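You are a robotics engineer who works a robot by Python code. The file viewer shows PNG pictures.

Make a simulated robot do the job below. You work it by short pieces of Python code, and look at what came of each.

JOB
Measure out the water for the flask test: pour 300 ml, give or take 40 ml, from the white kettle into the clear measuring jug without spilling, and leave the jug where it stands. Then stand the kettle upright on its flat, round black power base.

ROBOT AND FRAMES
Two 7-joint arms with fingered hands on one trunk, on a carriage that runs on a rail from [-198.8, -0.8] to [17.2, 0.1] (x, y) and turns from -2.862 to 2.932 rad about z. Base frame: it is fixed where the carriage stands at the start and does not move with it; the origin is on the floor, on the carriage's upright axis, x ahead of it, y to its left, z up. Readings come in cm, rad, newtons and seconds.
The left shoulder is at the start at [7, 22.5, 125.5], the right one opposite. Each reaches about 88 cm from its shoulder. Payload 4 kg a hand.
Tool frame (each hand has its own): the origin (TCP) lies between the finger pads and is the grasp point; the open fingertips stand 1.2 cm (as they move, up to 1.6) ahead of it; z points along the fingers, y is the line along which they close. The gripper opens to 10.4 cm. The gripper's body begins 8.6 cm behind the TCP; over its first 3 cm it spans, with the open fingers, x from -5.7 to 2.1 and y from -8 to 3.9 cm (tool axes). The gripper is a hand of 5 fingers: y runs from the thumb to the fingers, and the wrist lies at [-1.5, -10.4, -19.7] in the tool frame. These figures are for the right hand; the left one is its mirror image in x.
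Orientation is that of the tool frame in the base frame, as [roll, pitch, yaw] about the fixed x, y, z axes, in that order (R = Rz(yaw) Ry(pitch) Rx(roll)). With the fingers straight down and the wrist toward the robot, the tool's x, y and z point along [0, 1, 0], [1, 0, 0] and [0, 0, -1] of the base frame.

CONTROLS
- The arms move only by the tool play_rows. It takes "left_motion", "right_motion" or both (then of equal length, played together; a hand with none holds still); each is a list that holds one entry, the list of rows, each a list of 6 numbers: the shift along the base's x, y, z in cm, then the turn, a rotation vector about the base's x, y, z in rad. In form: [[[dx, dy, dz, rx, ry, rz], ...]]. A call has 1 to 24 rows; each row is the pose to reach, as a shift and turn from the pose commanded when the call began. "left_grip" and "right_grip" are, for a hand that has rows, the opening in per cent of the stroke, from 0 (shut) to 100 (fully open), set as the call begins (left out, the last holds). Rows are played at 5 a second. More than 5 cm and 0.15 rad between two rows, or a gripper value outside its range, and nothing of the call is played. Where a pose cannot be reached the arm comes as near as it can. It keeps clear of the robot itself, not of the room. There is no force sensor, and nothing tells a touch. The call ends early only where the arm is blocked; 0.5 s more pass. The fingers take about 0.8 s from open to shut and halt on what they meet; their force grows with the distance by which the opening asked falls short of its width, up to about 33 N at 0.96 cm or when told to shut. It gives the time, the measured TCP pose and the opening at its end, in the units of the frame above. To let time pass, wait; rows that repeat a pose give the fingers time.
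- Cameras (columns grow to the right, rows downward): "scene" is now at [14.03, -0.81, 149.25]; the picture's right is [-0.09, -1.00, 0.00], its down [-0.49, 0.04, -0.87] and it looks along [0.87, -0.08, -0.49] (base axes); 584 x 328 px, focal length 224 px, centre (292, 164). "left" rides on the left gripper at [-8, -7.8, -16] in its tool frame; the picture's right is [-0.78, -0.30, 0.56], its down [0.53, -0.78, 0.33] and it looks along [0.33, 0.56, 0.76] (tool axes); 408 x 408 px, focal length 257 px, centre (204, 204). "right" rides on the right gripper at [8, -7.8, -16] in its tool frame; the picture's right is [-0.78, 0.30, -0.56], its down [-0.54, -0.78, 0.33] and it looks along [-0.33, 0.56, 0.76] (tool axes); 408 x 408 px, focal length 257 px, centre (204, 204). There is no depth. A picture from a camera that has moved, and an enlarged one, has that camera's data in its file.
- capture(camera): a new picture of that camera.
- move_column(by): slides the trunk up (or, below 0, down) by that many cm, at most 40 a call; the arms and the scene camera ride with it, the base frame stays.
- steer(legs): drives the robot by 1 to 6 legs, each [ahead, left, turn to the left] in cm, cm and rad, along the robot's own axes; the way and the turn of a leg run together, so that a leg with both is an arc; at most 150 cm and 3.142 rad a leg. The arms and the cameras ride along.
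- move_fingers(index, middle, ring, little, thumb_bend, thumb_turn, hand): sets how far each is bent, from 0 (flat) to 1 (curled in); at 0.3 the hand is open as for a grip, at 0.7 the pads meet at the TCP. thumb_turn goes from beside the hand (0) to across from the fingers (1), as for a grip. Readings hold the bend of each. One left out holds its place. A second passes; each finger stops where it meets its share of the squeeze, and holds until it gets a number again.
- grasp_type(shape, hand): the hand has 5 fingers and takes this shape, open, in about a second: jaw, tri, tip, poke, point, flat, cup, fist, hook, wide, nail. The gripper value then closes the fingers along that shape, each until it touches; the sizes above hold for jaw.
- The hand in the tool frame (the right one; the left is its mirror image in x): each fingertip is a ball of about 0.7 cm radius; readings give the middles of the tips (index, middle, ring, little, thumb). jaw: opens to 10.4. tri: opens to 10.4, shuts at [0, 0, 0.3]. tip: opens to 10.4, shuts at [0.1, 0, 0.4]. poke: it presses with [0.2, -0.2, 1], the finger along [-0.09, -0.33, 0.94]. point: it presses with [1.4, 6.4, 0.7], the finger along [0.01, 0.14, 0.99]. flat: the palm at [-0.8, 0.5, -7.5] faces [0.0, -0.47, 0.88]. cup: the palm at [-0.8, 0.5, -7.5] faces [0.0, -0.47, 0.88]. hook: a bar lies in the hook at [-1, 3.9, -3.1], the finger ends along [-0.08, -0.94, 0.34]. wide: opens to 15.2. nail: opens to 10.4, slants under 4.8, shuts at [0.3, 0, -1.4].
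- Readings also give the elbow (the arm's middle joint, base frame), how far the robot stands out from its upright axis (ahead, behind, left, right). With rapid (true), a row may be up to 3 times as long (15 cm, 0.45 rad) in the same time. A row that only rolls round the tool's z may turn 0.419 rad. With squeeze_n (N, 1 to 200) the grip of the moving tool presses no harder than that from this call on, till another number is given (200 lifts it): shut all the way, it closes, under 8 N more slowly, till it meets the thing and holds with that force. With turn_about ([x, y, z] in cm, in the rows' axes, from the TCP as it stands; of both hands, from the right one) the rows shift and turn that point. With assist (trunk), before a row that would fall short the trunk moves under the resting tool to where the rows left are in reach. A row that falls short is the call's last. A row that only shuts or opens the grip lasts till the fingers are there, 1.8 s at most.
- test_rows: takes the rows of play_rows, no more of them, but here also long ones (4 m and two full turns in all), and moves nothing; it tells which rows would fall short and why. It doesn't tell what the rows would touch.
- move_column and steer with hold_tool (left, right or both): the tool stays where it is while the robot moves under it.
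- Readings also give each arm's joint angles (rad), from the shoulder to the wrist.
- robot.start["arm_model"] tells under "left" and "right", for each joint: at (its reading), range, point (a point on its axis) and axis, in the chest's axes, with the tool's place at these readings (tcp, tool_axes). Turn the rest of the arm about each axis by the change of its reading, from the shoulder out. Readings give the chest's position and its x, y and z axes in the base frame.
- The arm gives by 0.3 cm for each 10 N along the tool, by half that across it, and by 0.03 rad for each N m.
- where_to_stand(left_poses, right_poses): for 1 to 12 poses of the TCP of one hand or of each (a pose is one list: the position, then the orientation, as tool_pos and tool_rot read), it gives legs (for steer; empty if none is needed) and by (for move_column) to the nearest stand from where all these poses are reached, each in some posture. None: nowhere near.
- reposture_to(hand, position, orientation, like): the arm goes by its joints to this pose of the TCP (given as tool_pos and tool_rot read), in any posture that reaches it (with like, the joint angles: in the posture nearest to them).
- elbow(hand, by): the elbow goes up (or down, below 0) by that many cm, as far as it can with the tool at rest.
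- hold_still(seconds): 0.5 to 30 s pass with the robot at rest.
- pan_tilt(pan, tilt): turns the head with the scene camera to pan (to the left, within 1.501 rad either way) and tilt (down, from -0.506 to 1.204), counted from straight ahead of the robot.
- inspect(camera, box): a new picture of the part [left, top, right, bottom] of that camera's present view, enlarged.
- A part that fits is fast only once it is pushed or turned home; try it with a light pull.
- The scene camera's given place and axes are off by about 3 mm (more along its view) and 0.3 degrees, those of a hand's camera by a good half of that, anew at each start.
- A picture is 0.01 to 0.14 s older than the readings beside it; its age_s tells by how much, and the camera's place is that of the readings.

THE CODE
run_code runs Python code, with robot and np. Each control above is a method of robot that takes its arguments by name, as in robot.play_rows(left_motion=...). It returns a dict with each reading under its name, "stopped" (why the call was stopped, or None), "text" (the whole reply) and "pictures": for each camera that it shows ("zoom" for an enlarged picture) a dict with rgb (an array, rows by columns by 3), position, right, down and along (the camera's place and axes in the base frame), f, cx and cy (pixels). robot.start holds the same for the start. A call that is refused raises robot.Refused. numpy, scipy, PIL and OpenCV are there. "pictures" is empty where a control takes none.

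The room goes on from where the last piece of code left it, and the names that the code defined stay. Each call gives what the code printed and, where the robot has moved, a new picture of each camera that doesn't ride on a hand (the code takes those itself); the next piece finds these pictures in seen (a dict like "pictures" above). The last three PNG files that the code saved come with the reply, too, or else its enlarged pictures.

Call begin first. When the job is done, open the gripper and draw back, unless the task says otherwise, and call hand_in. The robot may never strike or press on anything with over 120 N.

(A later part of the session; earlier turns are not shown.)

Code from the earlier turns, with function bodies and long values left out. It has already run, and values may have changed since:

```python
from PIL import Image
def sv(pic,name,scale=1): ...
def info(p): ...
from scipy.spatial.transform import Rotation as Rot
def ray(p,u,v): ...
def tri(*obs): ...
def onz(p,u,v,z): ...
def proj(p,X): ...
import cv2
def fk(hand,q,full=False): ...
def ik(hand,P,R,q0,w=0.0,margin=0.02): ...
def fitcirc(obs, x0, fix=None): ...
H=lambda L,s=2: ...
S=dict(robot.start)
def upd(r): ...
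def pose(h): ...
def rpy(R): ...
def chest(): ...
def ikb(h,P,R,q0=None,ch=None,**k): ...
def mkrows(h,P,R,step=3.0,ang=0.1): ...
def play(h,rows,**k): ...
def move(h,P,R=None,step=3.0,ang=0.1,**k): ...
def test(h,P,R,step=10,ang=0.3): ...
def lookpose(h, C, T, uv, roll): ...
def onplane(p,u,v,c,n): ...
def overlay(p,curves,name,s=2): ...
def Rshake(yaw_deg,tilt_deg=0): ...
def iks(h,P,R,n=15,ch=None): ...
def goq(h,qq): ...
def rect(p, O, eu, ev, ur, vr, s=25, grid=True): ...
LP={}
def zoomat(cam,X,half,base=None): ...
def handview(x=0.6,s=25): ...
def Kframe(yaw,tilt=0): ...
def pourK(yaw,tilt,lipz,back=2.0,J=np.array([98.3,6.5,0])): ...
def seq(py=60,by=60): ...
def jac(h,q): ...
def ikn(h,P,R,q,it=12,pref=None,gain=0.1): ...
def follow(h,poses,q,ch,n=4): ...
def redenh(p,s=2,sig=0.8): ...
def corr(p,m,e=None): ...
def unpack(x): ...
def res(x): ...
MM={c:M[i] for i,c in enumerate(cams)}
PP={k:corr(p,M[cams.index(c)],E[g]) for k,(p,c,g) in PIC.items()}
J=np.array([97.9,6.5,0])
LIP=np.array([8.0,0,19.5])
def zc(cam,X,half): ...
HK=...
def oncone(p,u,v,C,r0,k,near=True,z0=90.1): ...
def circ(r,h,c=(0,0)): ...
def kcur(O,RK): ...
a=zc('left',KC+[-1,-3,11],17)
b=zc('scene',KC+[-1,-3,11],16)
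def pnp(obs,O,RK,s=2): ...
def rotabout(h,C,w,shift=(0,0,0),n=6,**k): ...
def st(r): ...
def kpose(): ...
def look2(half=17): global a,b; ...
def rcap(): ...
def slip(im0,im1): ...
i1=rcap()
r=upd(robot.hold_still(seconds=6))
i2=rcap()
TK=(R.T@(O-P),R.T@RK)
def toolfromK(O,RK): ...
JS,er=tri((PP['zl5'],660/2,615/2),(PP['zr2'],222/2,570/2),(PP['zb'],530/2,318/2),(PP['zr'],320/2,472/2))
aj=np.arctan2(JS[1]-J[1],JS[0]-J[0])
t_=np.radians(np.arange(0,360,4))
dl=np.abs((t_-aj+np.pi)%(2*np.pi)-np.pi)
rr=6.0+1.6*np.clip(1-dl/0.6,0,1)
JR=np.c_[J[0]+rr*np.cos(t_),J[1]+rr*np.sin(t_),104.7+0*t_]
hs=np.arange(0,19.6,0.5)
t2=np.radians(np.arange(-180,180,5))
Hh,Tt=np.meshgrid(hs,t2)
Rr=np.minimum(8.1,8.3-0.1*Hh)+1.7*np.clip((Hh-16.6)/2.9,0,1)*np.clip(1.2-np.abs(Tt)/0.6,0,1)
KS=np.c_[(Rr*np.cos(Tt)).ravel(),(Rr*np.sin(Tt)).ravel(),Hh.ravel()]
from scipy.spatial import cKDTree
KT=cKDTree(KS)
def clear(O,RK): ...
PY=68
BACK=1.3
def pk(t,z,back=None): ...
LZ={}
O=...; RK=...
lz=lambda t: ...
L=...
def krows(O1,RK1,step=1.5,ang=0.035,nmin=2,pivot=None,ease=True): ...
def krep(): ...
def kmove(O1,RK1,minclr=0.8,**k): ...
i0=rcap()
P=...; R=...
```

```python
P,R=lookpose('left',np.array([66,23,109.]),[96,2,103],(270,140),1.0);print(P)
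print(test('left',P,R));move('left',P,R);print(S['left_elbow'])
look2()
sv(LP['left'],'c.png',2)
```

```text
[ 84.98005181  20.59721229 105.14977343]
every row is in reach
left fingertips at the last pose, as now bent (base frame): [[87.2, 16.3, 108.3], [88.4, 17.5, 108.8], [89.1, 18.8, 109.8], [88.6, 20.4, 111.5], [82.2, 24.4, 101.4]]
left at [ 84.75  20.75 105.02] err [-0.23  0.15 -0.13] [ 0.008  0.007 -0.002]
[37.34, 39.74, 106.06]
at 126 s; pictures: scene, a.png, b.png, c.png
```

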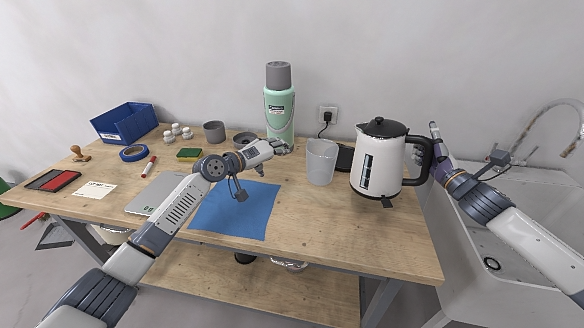

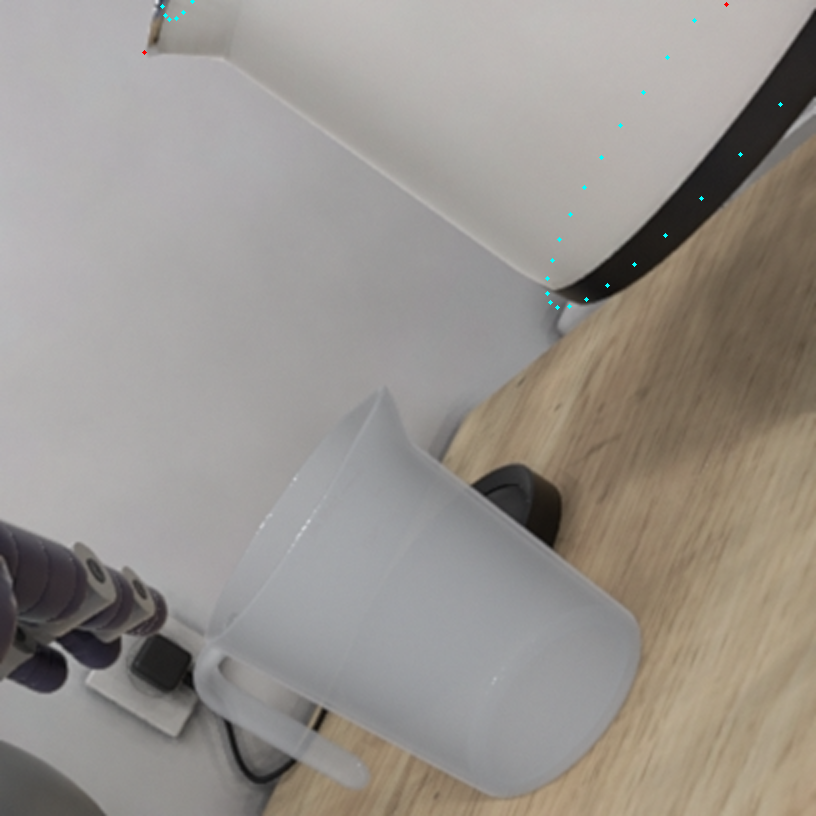

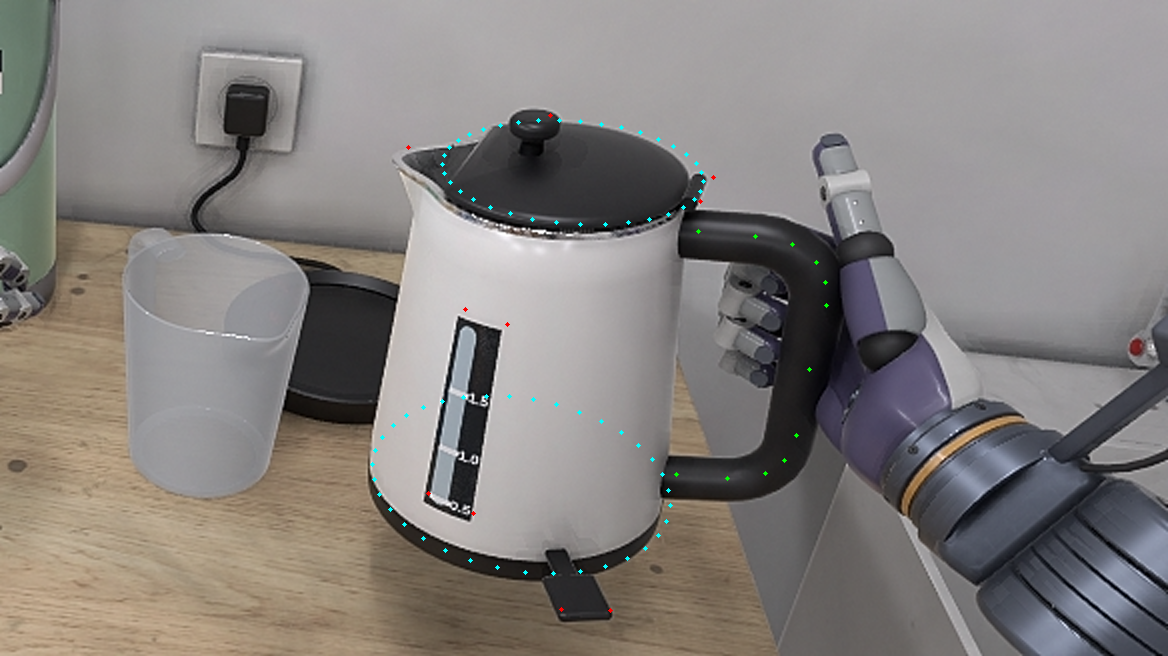

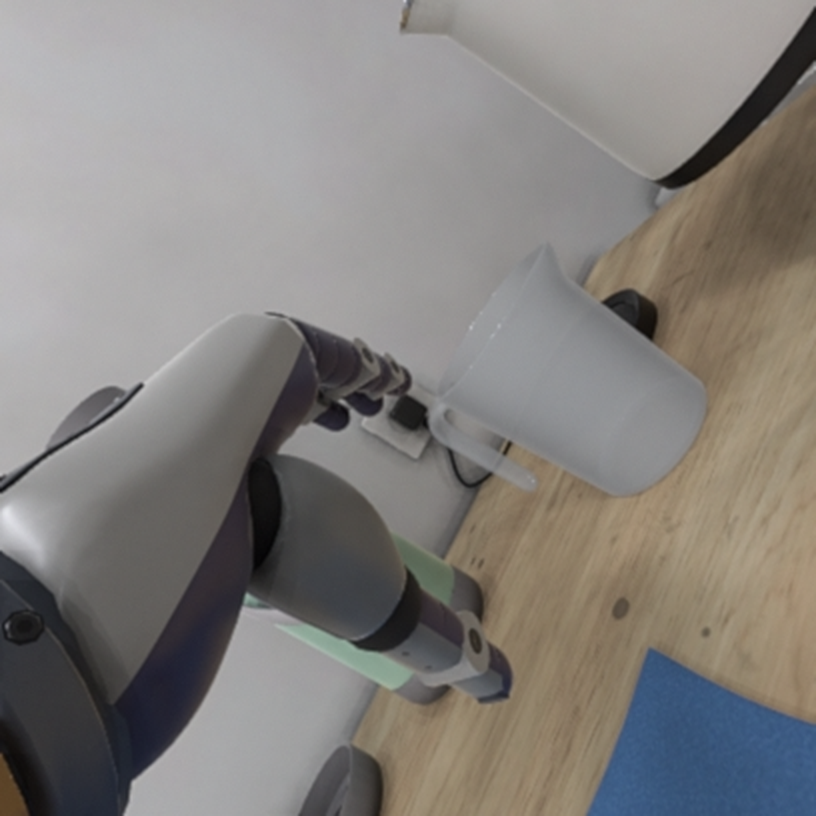

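```python
print('lip',tri((a,149/2,54/2),(b,394/2,158/2)))
O,RK=pnp([(a,dict(lip=(149,54))),(b,dict(gTL=(458,316),gTR=(502,330),gBL=(424,503),gBR=(470,521),knob=(534,122),sw1=(560,616),sw2=(611,615),hL=(690,205),hR=(700,178),lip=(394,158)))],*kpose())
print(O+RK@LIP,RK.T@(tri((a,149/2,54/2),(b,394/2,158/2))[0]-O))
P,R=pose('right');TK=(R.T@(O-P),R.T@RK);print(np.round((HK@RK.T+O-P)@R,2)[[1,5,7]])
i0=rcap()
kmove(*pk(18,118.5,5),pivot=LIP,step=1.2,ang=0.03)
kmove(*pk(30,lz(30)+0.5),pivot=LIP,step=1.2,ang=0.03)
print(slip(i0,rcap()))
def upright(p,C,half=12,s=30,grid=False,vr=None):
    d=np.array(C)-p['position'];d/=np.linalg.norm(d);eu=np.cross(d,[0,0,1]);eu/=np.linalg.norm(eu);ev=np.cross(eu,d)
    return rect(p,np.array(C),eu,ev,(-half,half),(-half,half) if vr is None else vr,s,grid)
JC=np.array([97.9,6.5,97.5])
def look3():
    global a,b,aj_,bj_
    O,RK=kpose();C=O+RK@np.array([2,0,12])
    a=zc('left',[96,2,105],16);overlay(a,kcur(O,RK),'a.png')
    b=zc('scene',[95,-2,106],17);overlay(b,kcur(O,RK),'b.png')
look3()
```

```text
lip (array([ 90.15,  -2.27, 118.16]), [0.02, 0.02])
O [ 86.59 -11.65  99.71] yaw,pitch,roll [69.9  6.2  0.7] maxres 0.12 lowest 98.85
[ 90.25702243  -2.27890058 118.22643255] [ 7.9789024   0.10274912 19.42968775]
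[[ 2.55 -0.71 -2.04]
 [ 0.41 -0.55 -5.96]
 [-6.69 -0.7  -7.62]]
t 129.1 O [ 90.84 -10.81 102.4 ] ypr [68.1 17.7 -0.2] lip [ 95.85   1.78 118.55] clr 3.3 w 0.43 q [ 0.59  1.26 -0.56  1.81  0.38 -0.34  2.4 ]
t 131.7 O [ 91.27 -10.08 103.36] ypr [68.  30.  -0.2] lip [ 97.43   5.42 116.25] clr 1.7 w 0.43 q [ 0.95  1.17 -0.81  1.76  0.68 -0.6   2.  ]
[(25.0, 19.0, 0.83), (0.0, -1.3, 1.0), (-21.7, -0.3, 0.67), (-2.0, 4.0, 0.9)]
at 132 s; pictures: scene, a.png, b.png
```

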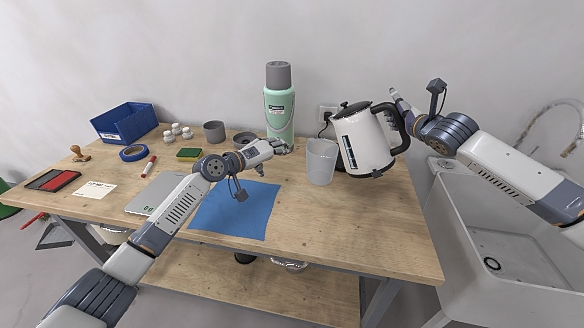

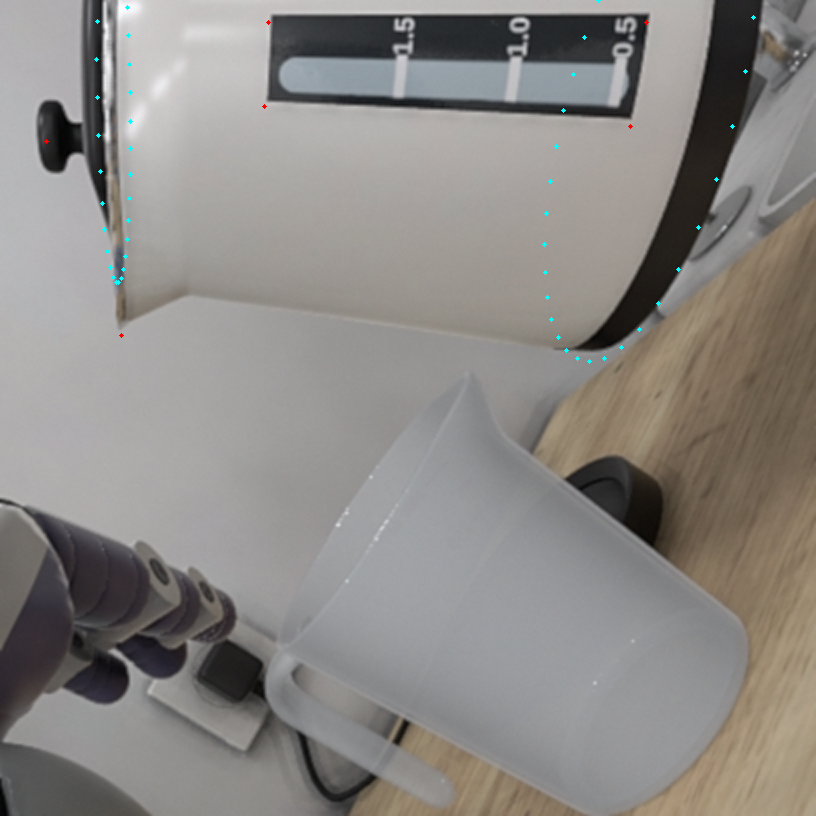

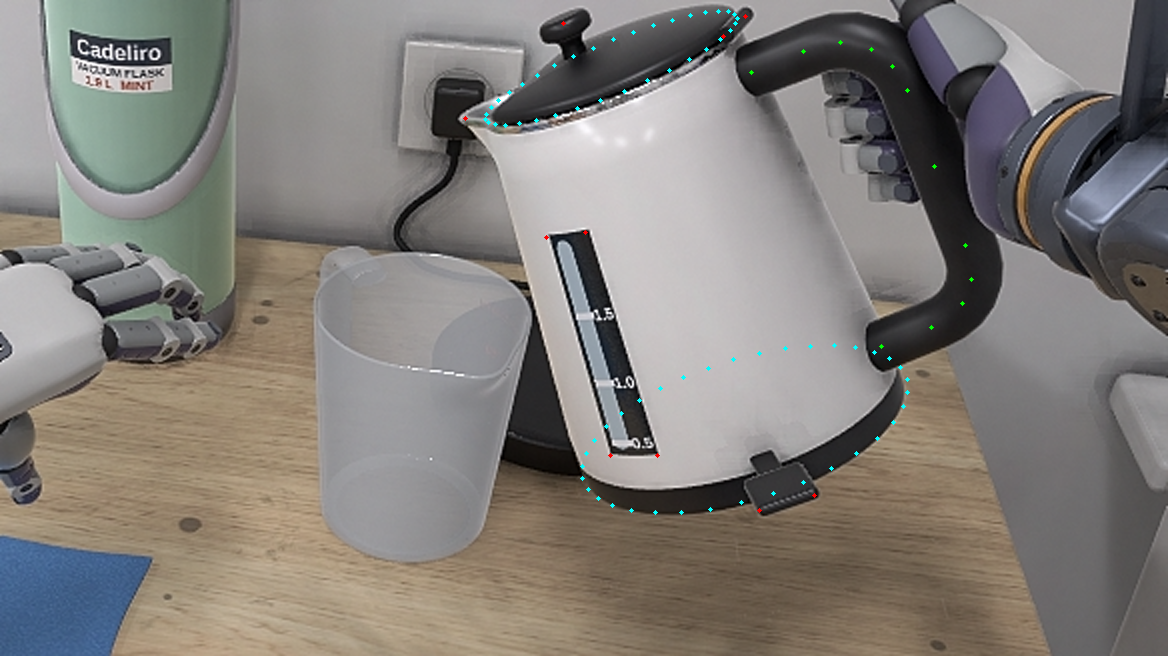

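```python
BOXL=[195,100,365,270]
def shotL(): return corr(robot.inspect(camera='left',box=BOXL)['pictures']['zoom'],MM['left'])
def shotS(): return zc('scene',[97.5,6,101],11)
def upL(p,s=18): return upright(p,[97.9,6.5,101],9,s,vr=(-13,11))
def jugpatch(p): return upright(p,[97.9,6.5,92.5],4,10,vr=(-3,3)).astype(float)
refL=shotL();refS=shotS();LOG=[]
def step(t,wait=0.7,**k):
    kmove(*pk(t,lz(t)+0.2),pivot=LIP,step=1.0,ang=0.02,**k)
    if wait: upd(robot.hold_still(seconds=wait))
    p=shotL();s_=shotS();LOG.append((t,S['time'],p,s_))
    d=jugpatch(p)-jugpatch(refL);d2=jugpatch(s_)-jugpatch(refS)
    print('   diff',np.round(d.mean((0,1)),1),np.round(d2.mean((0,1)),1))
    return abs((d[...,2]-d[...,0]).mean())>2.5 or abs((d2[...,2]-d2[...,0]).mean())>2.5
def mont(n=4):
    Image.fromarray(np.vstack([np.hstack([upL(x[2]) for x in LOG[-n:]]),np.hstack([upL(x[3]) for x in LOG[-n:]])])).save('a.png')
for t in (32.5,35,37.5,40):
    if step(t):break
mont()
```

```text
t 132.7 O [ 90.88 -10.61 102.51] ypr [68.2 32.4  0.1] lip [ 97.29   5.35 114.7 ] clr 1.6 w 0.43 q [ 0.96  1.16 -0.82  1.76  0.7  -0.63  1.97]
   diff [-5.  -5.  -5.1] [-0.   0.1  0. ]
t 134.7 O [ 90.84 -11.21 102.29] ypr [68.  35.3  0.1] lip [ 97.55   5.28 113.58] clr 1.6 w 0.43 q [ 1.    1.15 -0.84  1.75  0.72 -0.68  1.92]
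   diff [-14.1 -14.1 -14.4] [0.6 0.7 0.7]
t 136.4 O [ 90.74 -11.57 102.16] ypr [67.7 37.3 -0.4] lip [ 97.51   5.31 112.8 ] clr 1.6 w 0.43 q [ 1.01  1.14 -0.85  1.75  0.74 -0.71  1.88]
   diff [-12.1 -12.2 -12.4] [0.6 0.6 0.6]
t 138.1 O [ 90.42 -12.27 102.4 ] ypr [68. 40.  0.] lip [ 97.41   5.04 112.19] clr 1.9 w 0.43 q [ 1.05  1.13 -0.87  1.74  0.76 -0.77  1.84]
   diff [-7.4 -7.4 -7.5] [0.5 0.5 0.6]
at 139 s; pictures: scene, a.png
```

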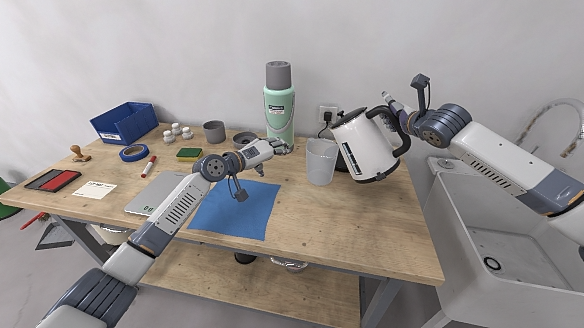

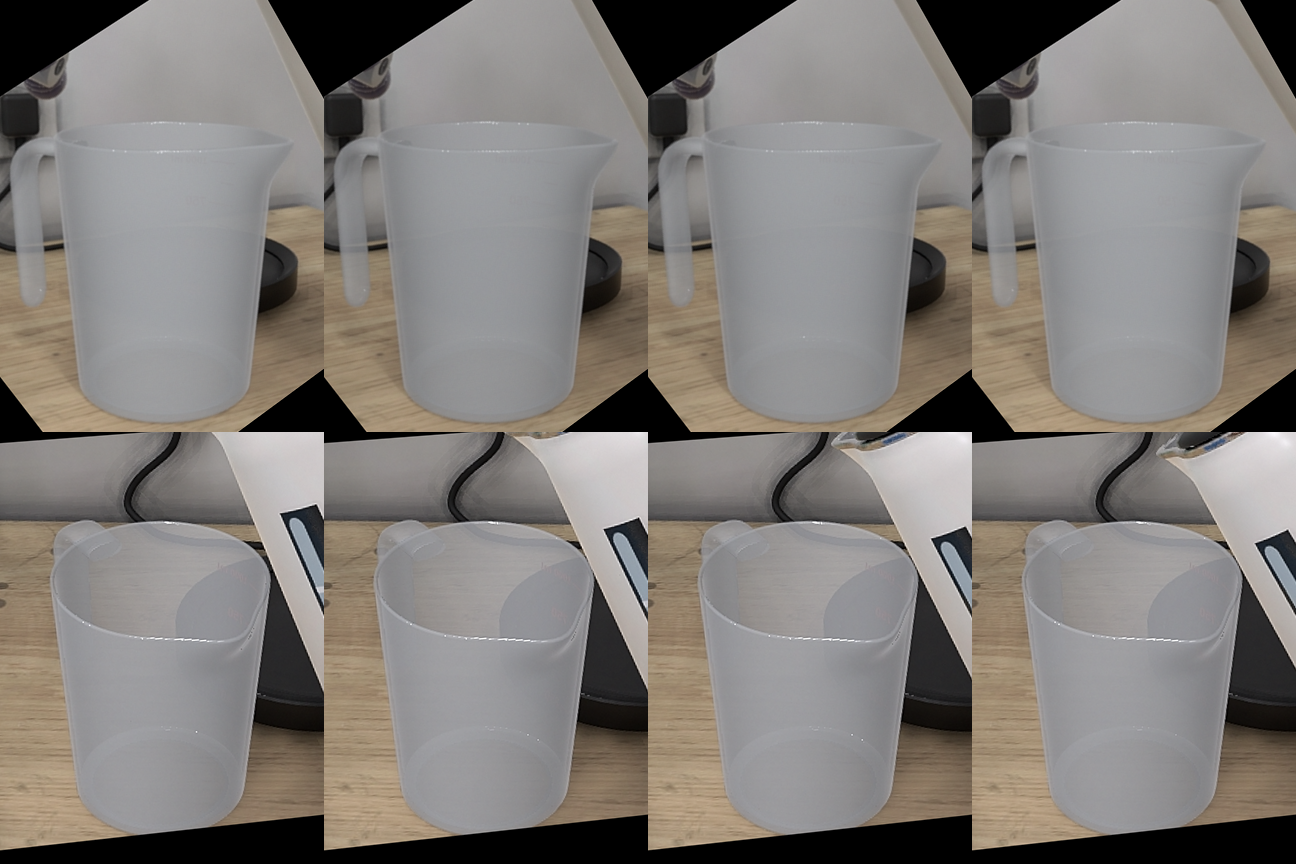

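```python
PLlow=pose('left')
P,R=lookpose('left',np.array([80,20,136.]),[101,2,98],(285,130),-0.5);print(P)
move('left',[80,22,116])
print(test('left',P,R));move('left',P,R);PLhigh=(P,R)
p=robot.capture(camera='left')['pictures']['left'];sv(p,'b.png',2)
c=proj(p,[97.5,5,103])[0];BOXH=[int(c[0]-72),int(c[1]-72),int(c[0]+72),int(c[1]+72)];print(BOXH)
def shotL(): return corr(robot.inspect(camera='left',box=BOXH)['pictures']['zoom'],MM['left'])
def shotS(): return zc('scene',[97.5,6,101],12.5)
refL=shotL();refS=shotS();sv(refL,'a.png',2);krep()
```

```text
[ 81.39903862  18.72226469 116.57707325]
left at [ 79.96  21.91 116.18] err [-0.04 -0.09  0.18] [-0.001 -0.001  0.005]
every row is in reach
left fingertips at the last pose, as now bent (base frame): [[86.9, 19.0, 114.6], [86.5, 20.3, 113.7], [86.1, 21.9, 113.1], [85.7, 24.2, 114.0], [75.9, 17.6, 118.4]]
left at [ 81.38  18.55 116.47] err [-0.02 -0.17 -0.11] [ 0.002 -0.001  0.002]
[209, 62, 353, 206]
t 144.0 O [ 90.36 -12.2  102.26] ypr [68.  40.   0.1] lip [ 97.36   5.11 112.05] clr 1.8 w 0.43 q [ 1.05  1.13 -0.87  1.74  0.76 -0.77  1.84]
at 144 s; pictures: scene, b.png, a.png
```

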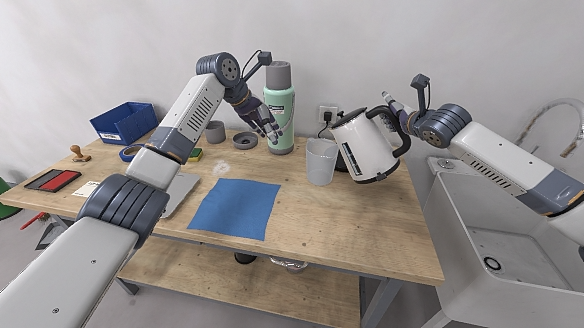

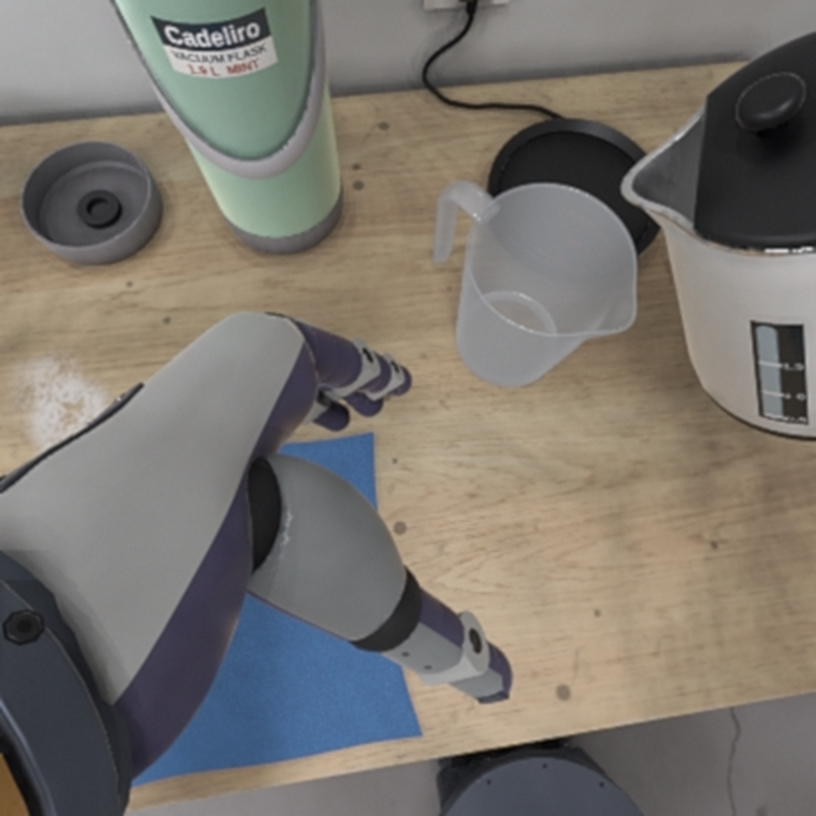

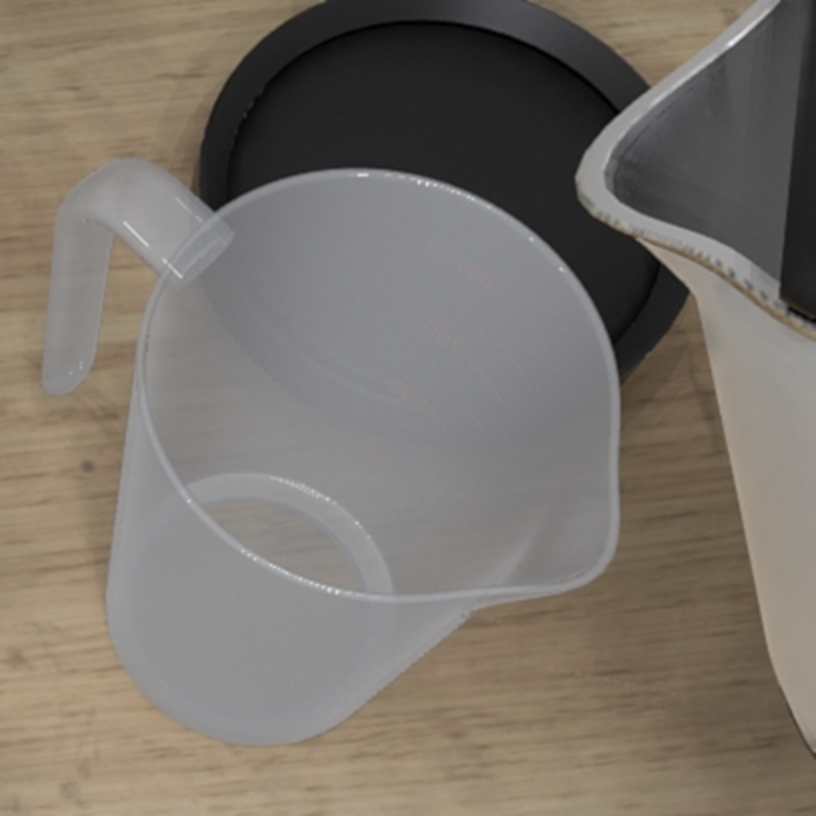

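```python
def patchL(p):
    return rect(p,np.array([97.9,6.5,90.4]),np.array([0,-1.,0]),np.array([1.,0,0]),(1.0,3.5),(1.5,3.2),10,False).astype(float)
def br(x): return (x[...,2].mean()/x[...,0].mean())
def step(t,wait=0.7,**k):
    kmove(*pk(t,lz(t)+0.2),pivot=LIP,step=1.0,ang=0.02,**k)
    if wait: upd(robot.hold_still(seconds=wait))
    return obs(t)
def obs(t=None):
    p=shotL();s_=shotS();LOG.append((t,S['time'],p,s_))
    d=br(patchL(p))-br(patchL(refL));d2=jugpatch(s_)-jugpatch(refS)
    print('   diff',round(d,3),np.round(d2.mean((0,1)),1))
    return abs(d)>0.02 or abs((d2[...,2]-d2[...,0]).mean())>1.0
def mont(n=3):
    Image.fromarray(np.vstack([np.hstack([cv2.resize(x[2]['rgb'],(480,480),interpolation=cv2.INTER_CUBIC) for x in LOG[-n:]]),np.hstack([upright(x[3],[97.9,6.5,101],10,24,vr=(-12,12)) for x in LOG[-n:]])])).save('a.png')
n=0
for t in (42.5,45,47.5):
    n+=1
    if step(t):break
mont(n)
```

```text
t 145.3 O [ 90.23 -12.2  102.58] ypr [68.2 42.2  0.5] lip [ 97.43   5.4  111.66] clr 1.6 w 0.43 q [ 1.08  1.1  -0.88  1.72  0.78 -0.82  1.8 ]
   diff 0.007 [-0.  -0.1 -0. ]
t 147.1 O [ 90.2  -12.93 102.83] ypr [67.7 45.  -0.6] lip [ 97.41   5.14 110.95] clr 1.8 w 0.42 q [ 1.11  1.09 -0.89  1.72  0.79 -0.87  1.76]
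   diff 0.007 [-0.  -0.1 -0.1]
t 149.1 O [ 90.01 -13.18 103.29] ypr [68.1 47.8  0.1] lip [ 97.44   5.19 110.47] clr 1.9 w 0.42 q [ 1.16  1.06 -0.92  1.7   0.81 -0.92  1.72]
   diff 0.007 [-0.1 -0.1 -0. ]
at 150 s; pictures: scene, a.png
```

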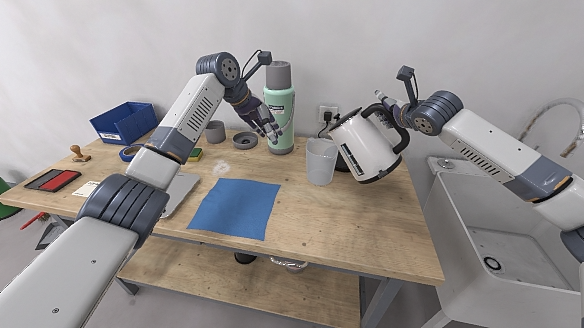

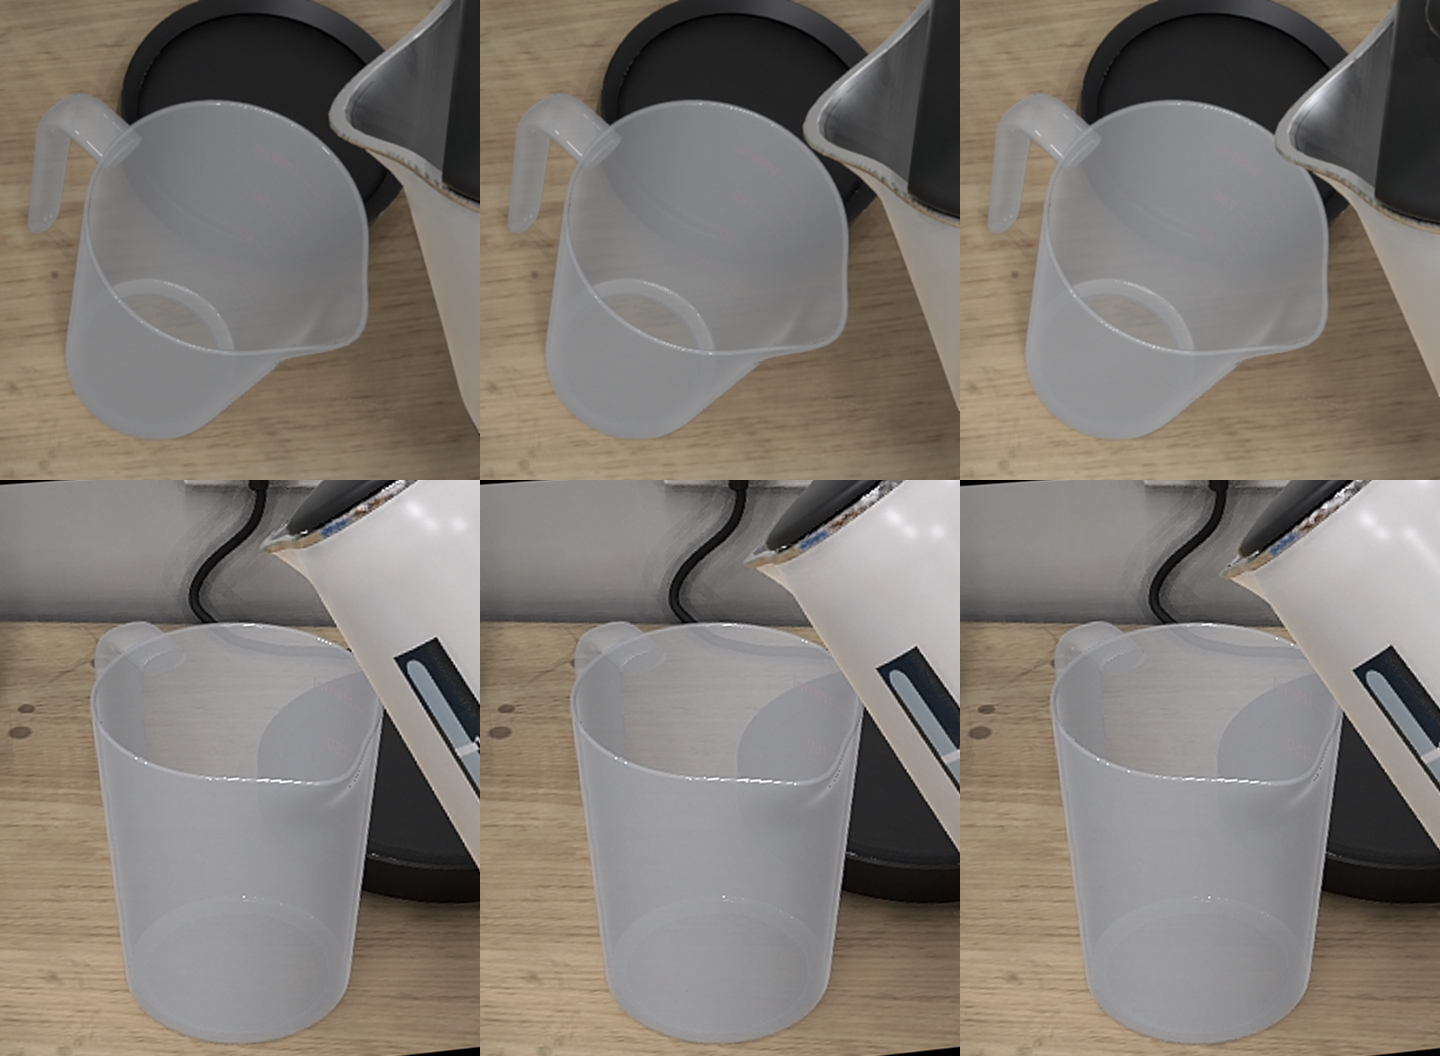

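```python
n=0
for t in (50,52,54):
    n+=1
    if step(t):break
mont(n)
O,RK=kpose();overlay(LOG[-1][2],kcur(O,RK),'b.png');overlay(LOG[-1][3],kcur(O,RK),'c.png')
```

```text
t 150.8 O [ 89.85 -13.28 103.42] ypr [68.2 50.1  0. ] lip [ 97.34   5.37 109.79] clr 1.6 w 0.42 q [ 1.18  1.04 -0.94  1.68  0.82 -0.97  1.69]
   diff 0.007 [0.5 0.4 0.5]
t 152.6 O [ 89.97 -13.41 103.85] ypr [67.9 51.9 -0.1] lip [ 97.57   5.39 109.59] clr 1.6 w 0.42 q [ 1.21  1.02 -0.95  1.66  0.82 -1.01  1.67]
   diff 0.007 [-0.1 -0.1 -0.1]
t 154.2 O [ 89.66 -13.92 104.26] ypr [67.9 54.1 -0.4] lip [ 97.27   5.11 109.21] clr 1.8 w 0.42 q [ 1.23  1.01 -0.96  1.66  0.82 -1.05  1.64]
   diff 0.007 [0.5 0.5 0.5]
at 155 s; pictures: scene, a.png, b.png, c.png
```

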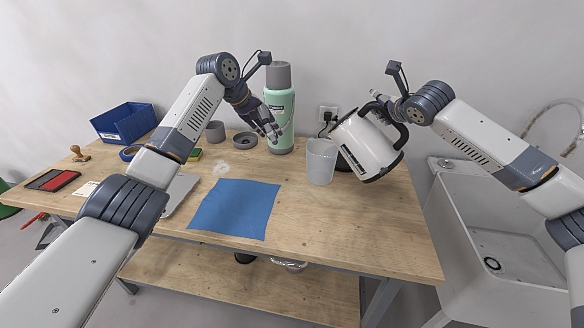

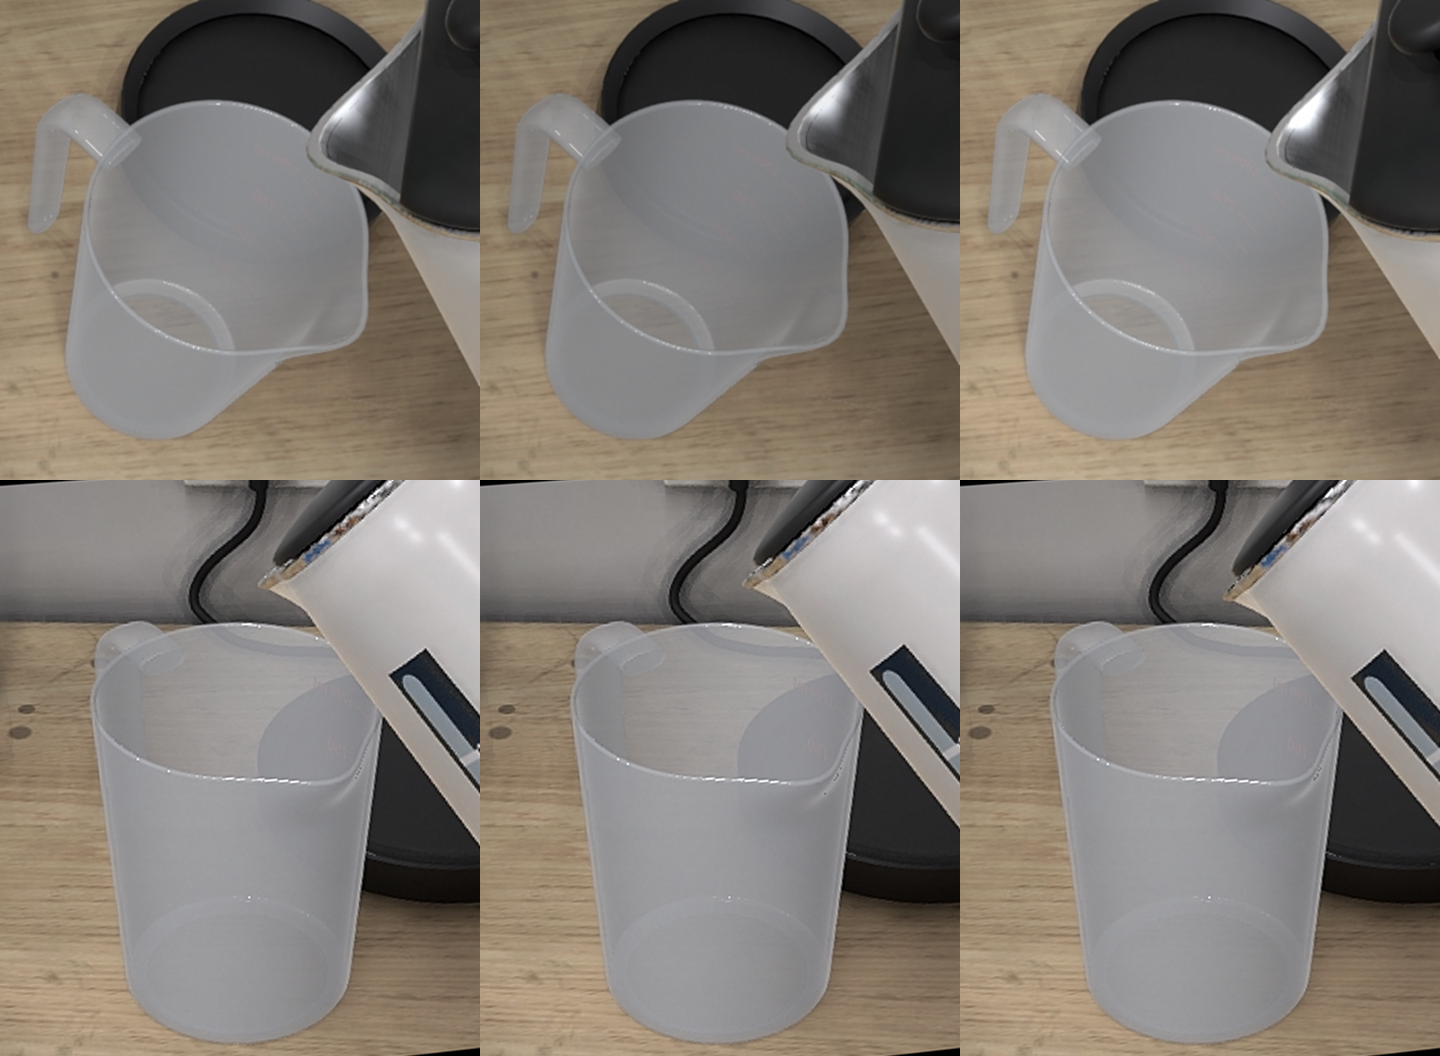

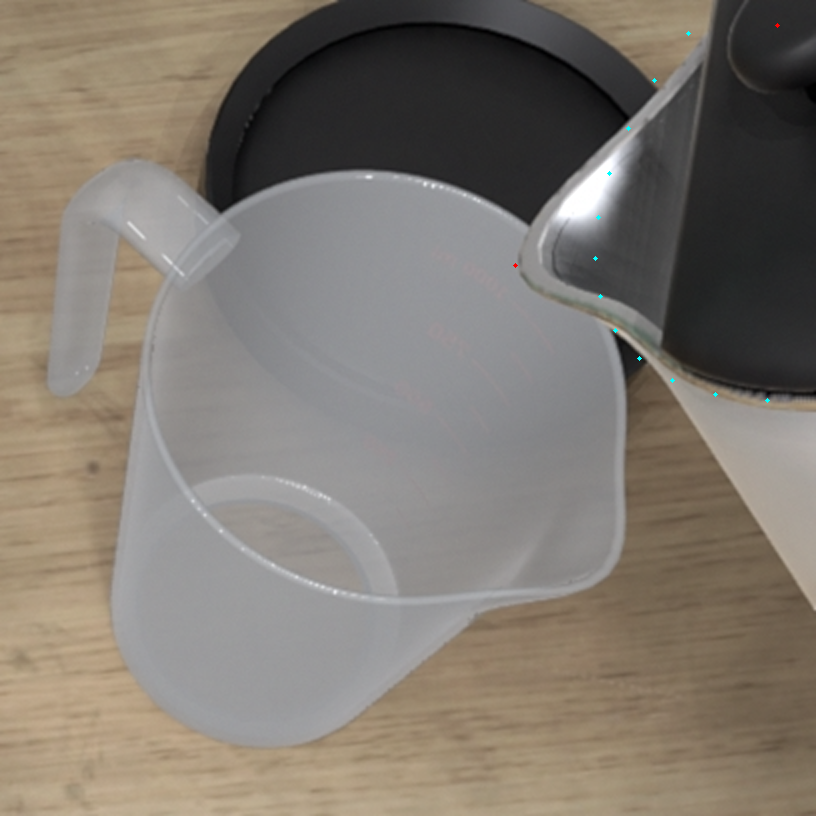

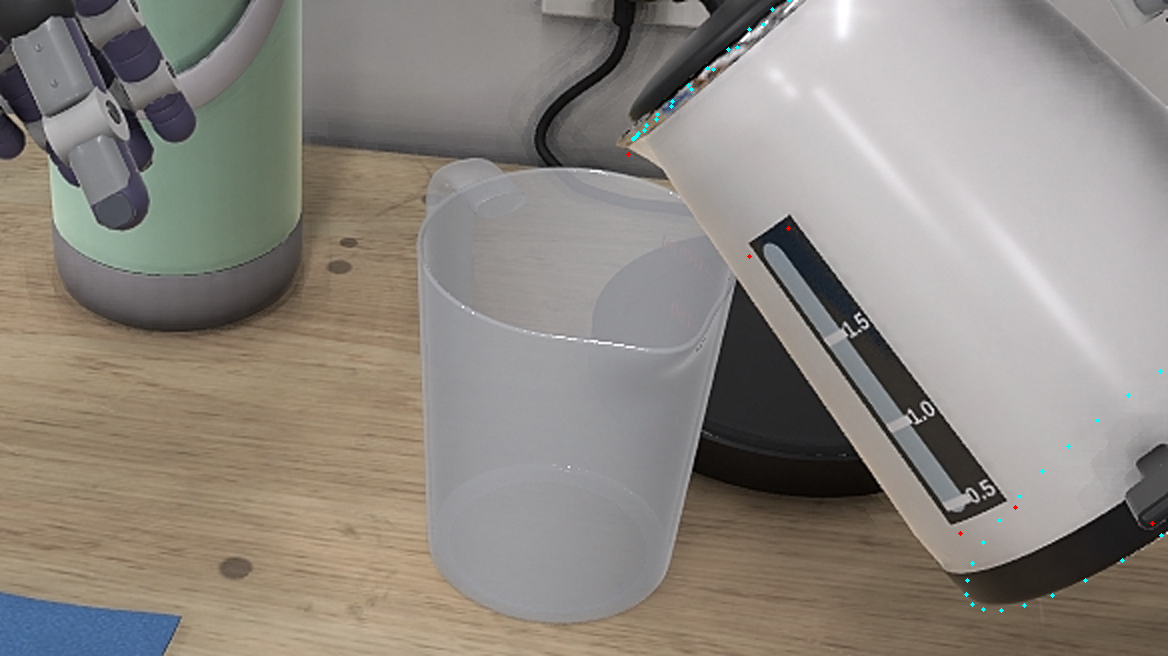

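```python
n=0
for t in (56,58,60):
    n+=1
    if step(t):break
mont(n)
```

```text
t 156.4 O [ 89.6  -13.81 104.69] ypr [68.2 56.2  0.5] lip [ 97.4    5.32 108.88] clr 1.7 w 0.42 q [ 1.26  0.98 -0.96  1.63  0.83 -1.1   1.62]
   diff 0.006 [0.5 0.5 0.6]
t 158.0 O [ 89.79 -14.   105.1 ] ypr [67.5 57.9 -0.5] lip [ 97.58   5.26 108.68] clr 1.7 w 0.42 q [ 1.28  0.96 -0.97  1.62  0.82 -1.13  1.59]
   diff 0.007 [0.5 0.4 0.5]
t 159.8 O [ 89.44 -14.11 105.28] ypr [67.9 59.8  0. ] lip [ 97.3    5.23 108.17] clr 1.6 w 0.42 q [ 1.3   0.94 -0.98  1.6   0.82 -1.16  1.57]
   diff 0.008 [0.6 0.6 0.6]
at 161 s; pictures: scene, a.png
```

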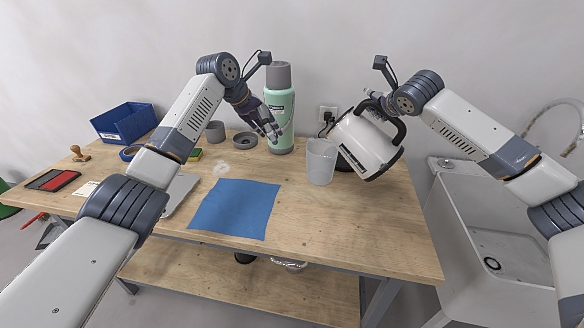

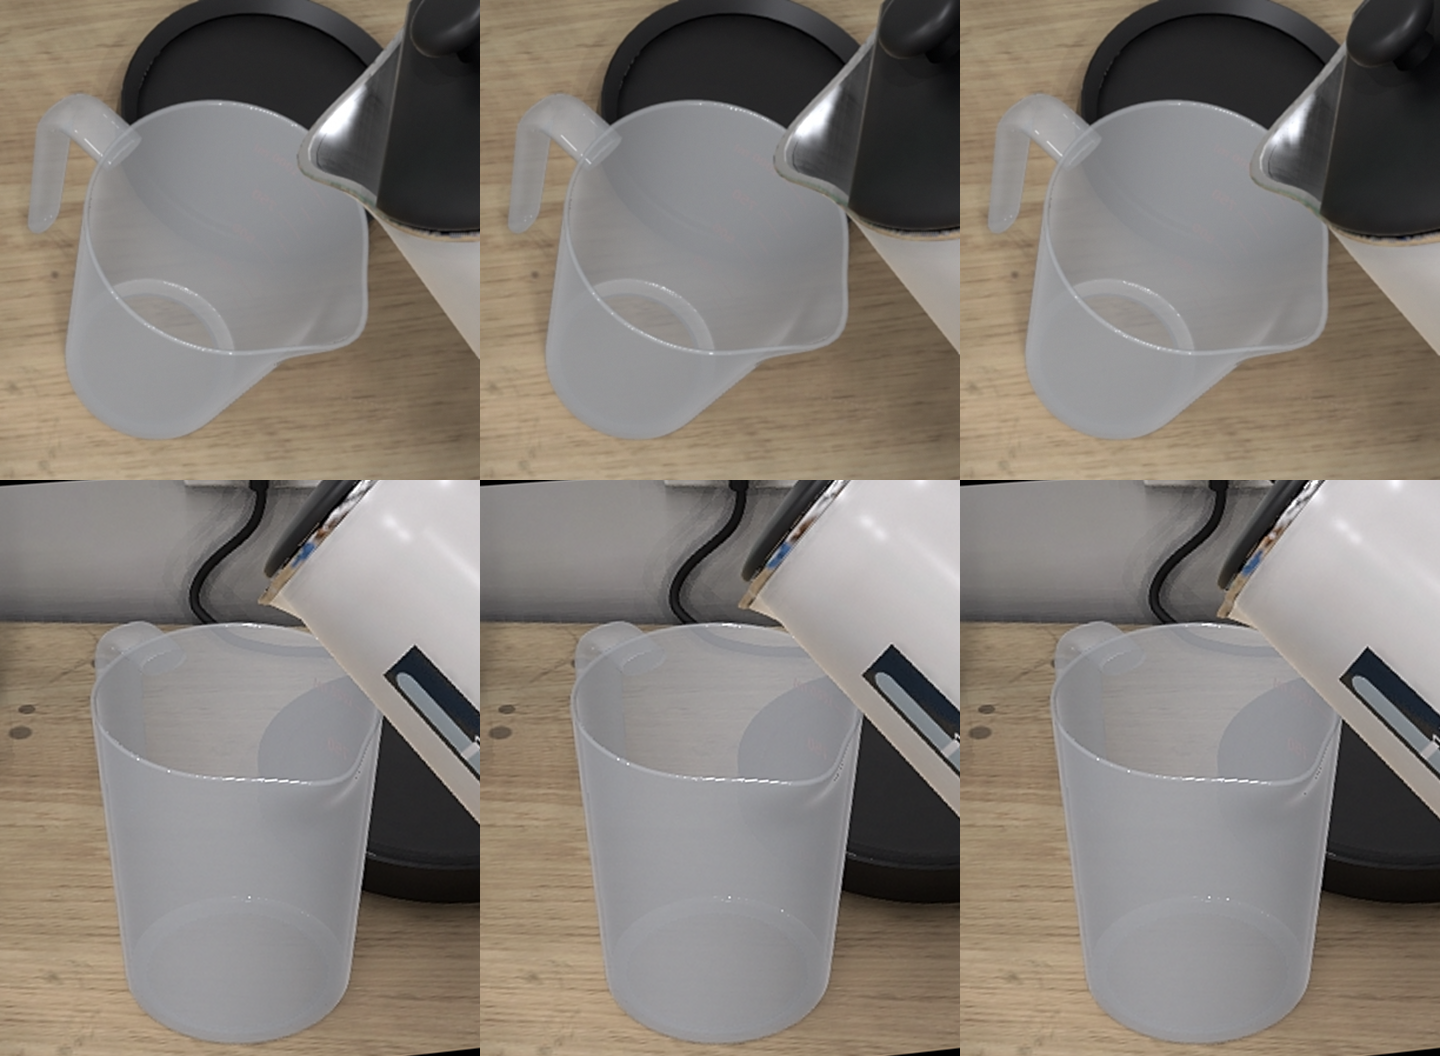

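```python
g=np.arange(-8,8,0.15);gx,gy,gz=np.meshgrid(g,g,np.arange(1.6,19.5,0.15),indexing='ij');m=np.hypot(gx,gy)<7.9-0.1*gz
vx,vz=gx[m],gz[m]
def cap(t):
    t=np.radians(t);h=lambda x,z:-x*np.sin(t)+z*np.cos(t)
    return (h(vx,vz)<max(h(7.5,19.4),h(6.25,16.7))).sum()*0.15**3
print({t:int(cap(t)) for t in range(40,92,3)})
n=0
for t in (62,64,66):
    n+=1
    if step(t):break
mont(n)
```

```text
{40: 1841, 43: 1736, 46: 1616, 49: 1477, 52: 1318, 55: 1157, 58: 1001, 61: 853, 64: 714, 67: 603, 70: 510, 73: 424, 76: 343, 79: 269, 82: 201, 85: 139, 88: 86, 91: 40}
t 162.1 O [ 89.58 -14.11 106.16] ypr [68.1 62.2  0. ] lip [ 97.39   5.36 108.17] clr 1.8 w 0.42 q [ 1.33  0.9  -0.99  1.56  0.83 -1.2   1.53]
   diff 0.008 [0.6 0.6 0.7]
t 163.8 O [ 89.58 -14.34 106.49] ypr [68.2 64.2  0. ] lip [ 97.41   5.18 107.78] clr 1.7 w 0.42 q [ 1.35  0.88 -1.    1.54  0.82 -1.24  1.51]
   diff 0.009 [0.6 0.6 0.7]
t 165.7 O [ 89.36 -14.09 106.96] ypr [67.9 65.9  0.2] lip [ 97.36   5.4  107.62] clr 1.7 w 0.42 q [ 1.37  0.85 -1.02  1.52  0.81 -1.28  1.51]
   diff 0.008 [0.5 0.5 0.6]
at 167 s; pictures: scene, a.png
```

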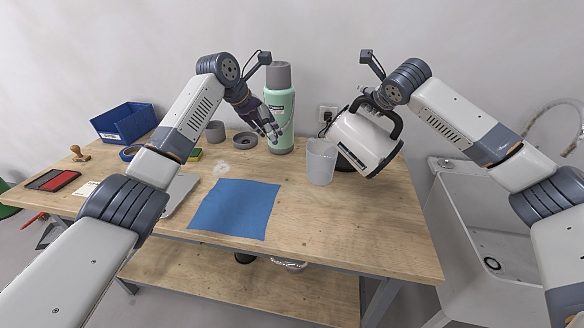

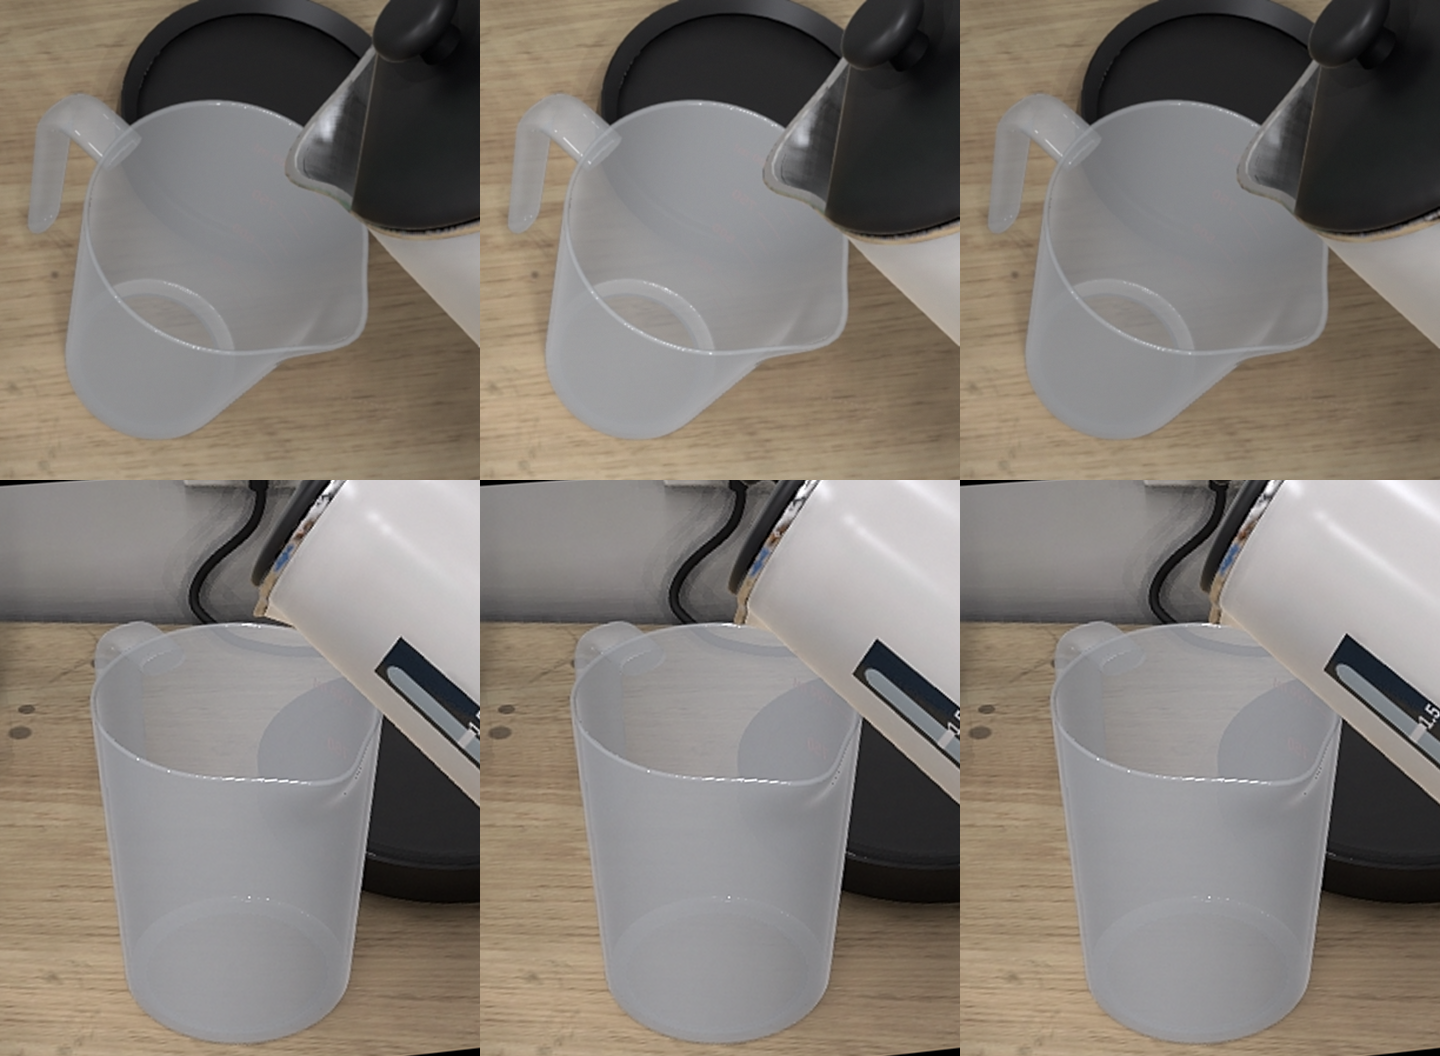

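```python
step(68)
O,RK=kpose();overlay(LOG[-1][2],kcur(O,RK),'a.png')
b=zc('scene',[95,-3,108],17);overlay(b,kcur(O,RK),'b.png')
Image.fromarray(np.hstack([i0,rcap()])).resize((1632,816),Image.LANCZOS).save('c.png')
```

```text
t 167.7 O [ 89.64 -14.35 107.51] ypr [67.6 68.2 -0.4] lip [ 97.53   5.2  107.33] clr 1.7 w 0.42 q [ 1.4   0.83 -1.03  1.49  0.82 -1.3   1.47]
   diff 0.009 [-0. -0.  0.]
at 169 s; pictures: scene, a.png, b.png, c.png
```

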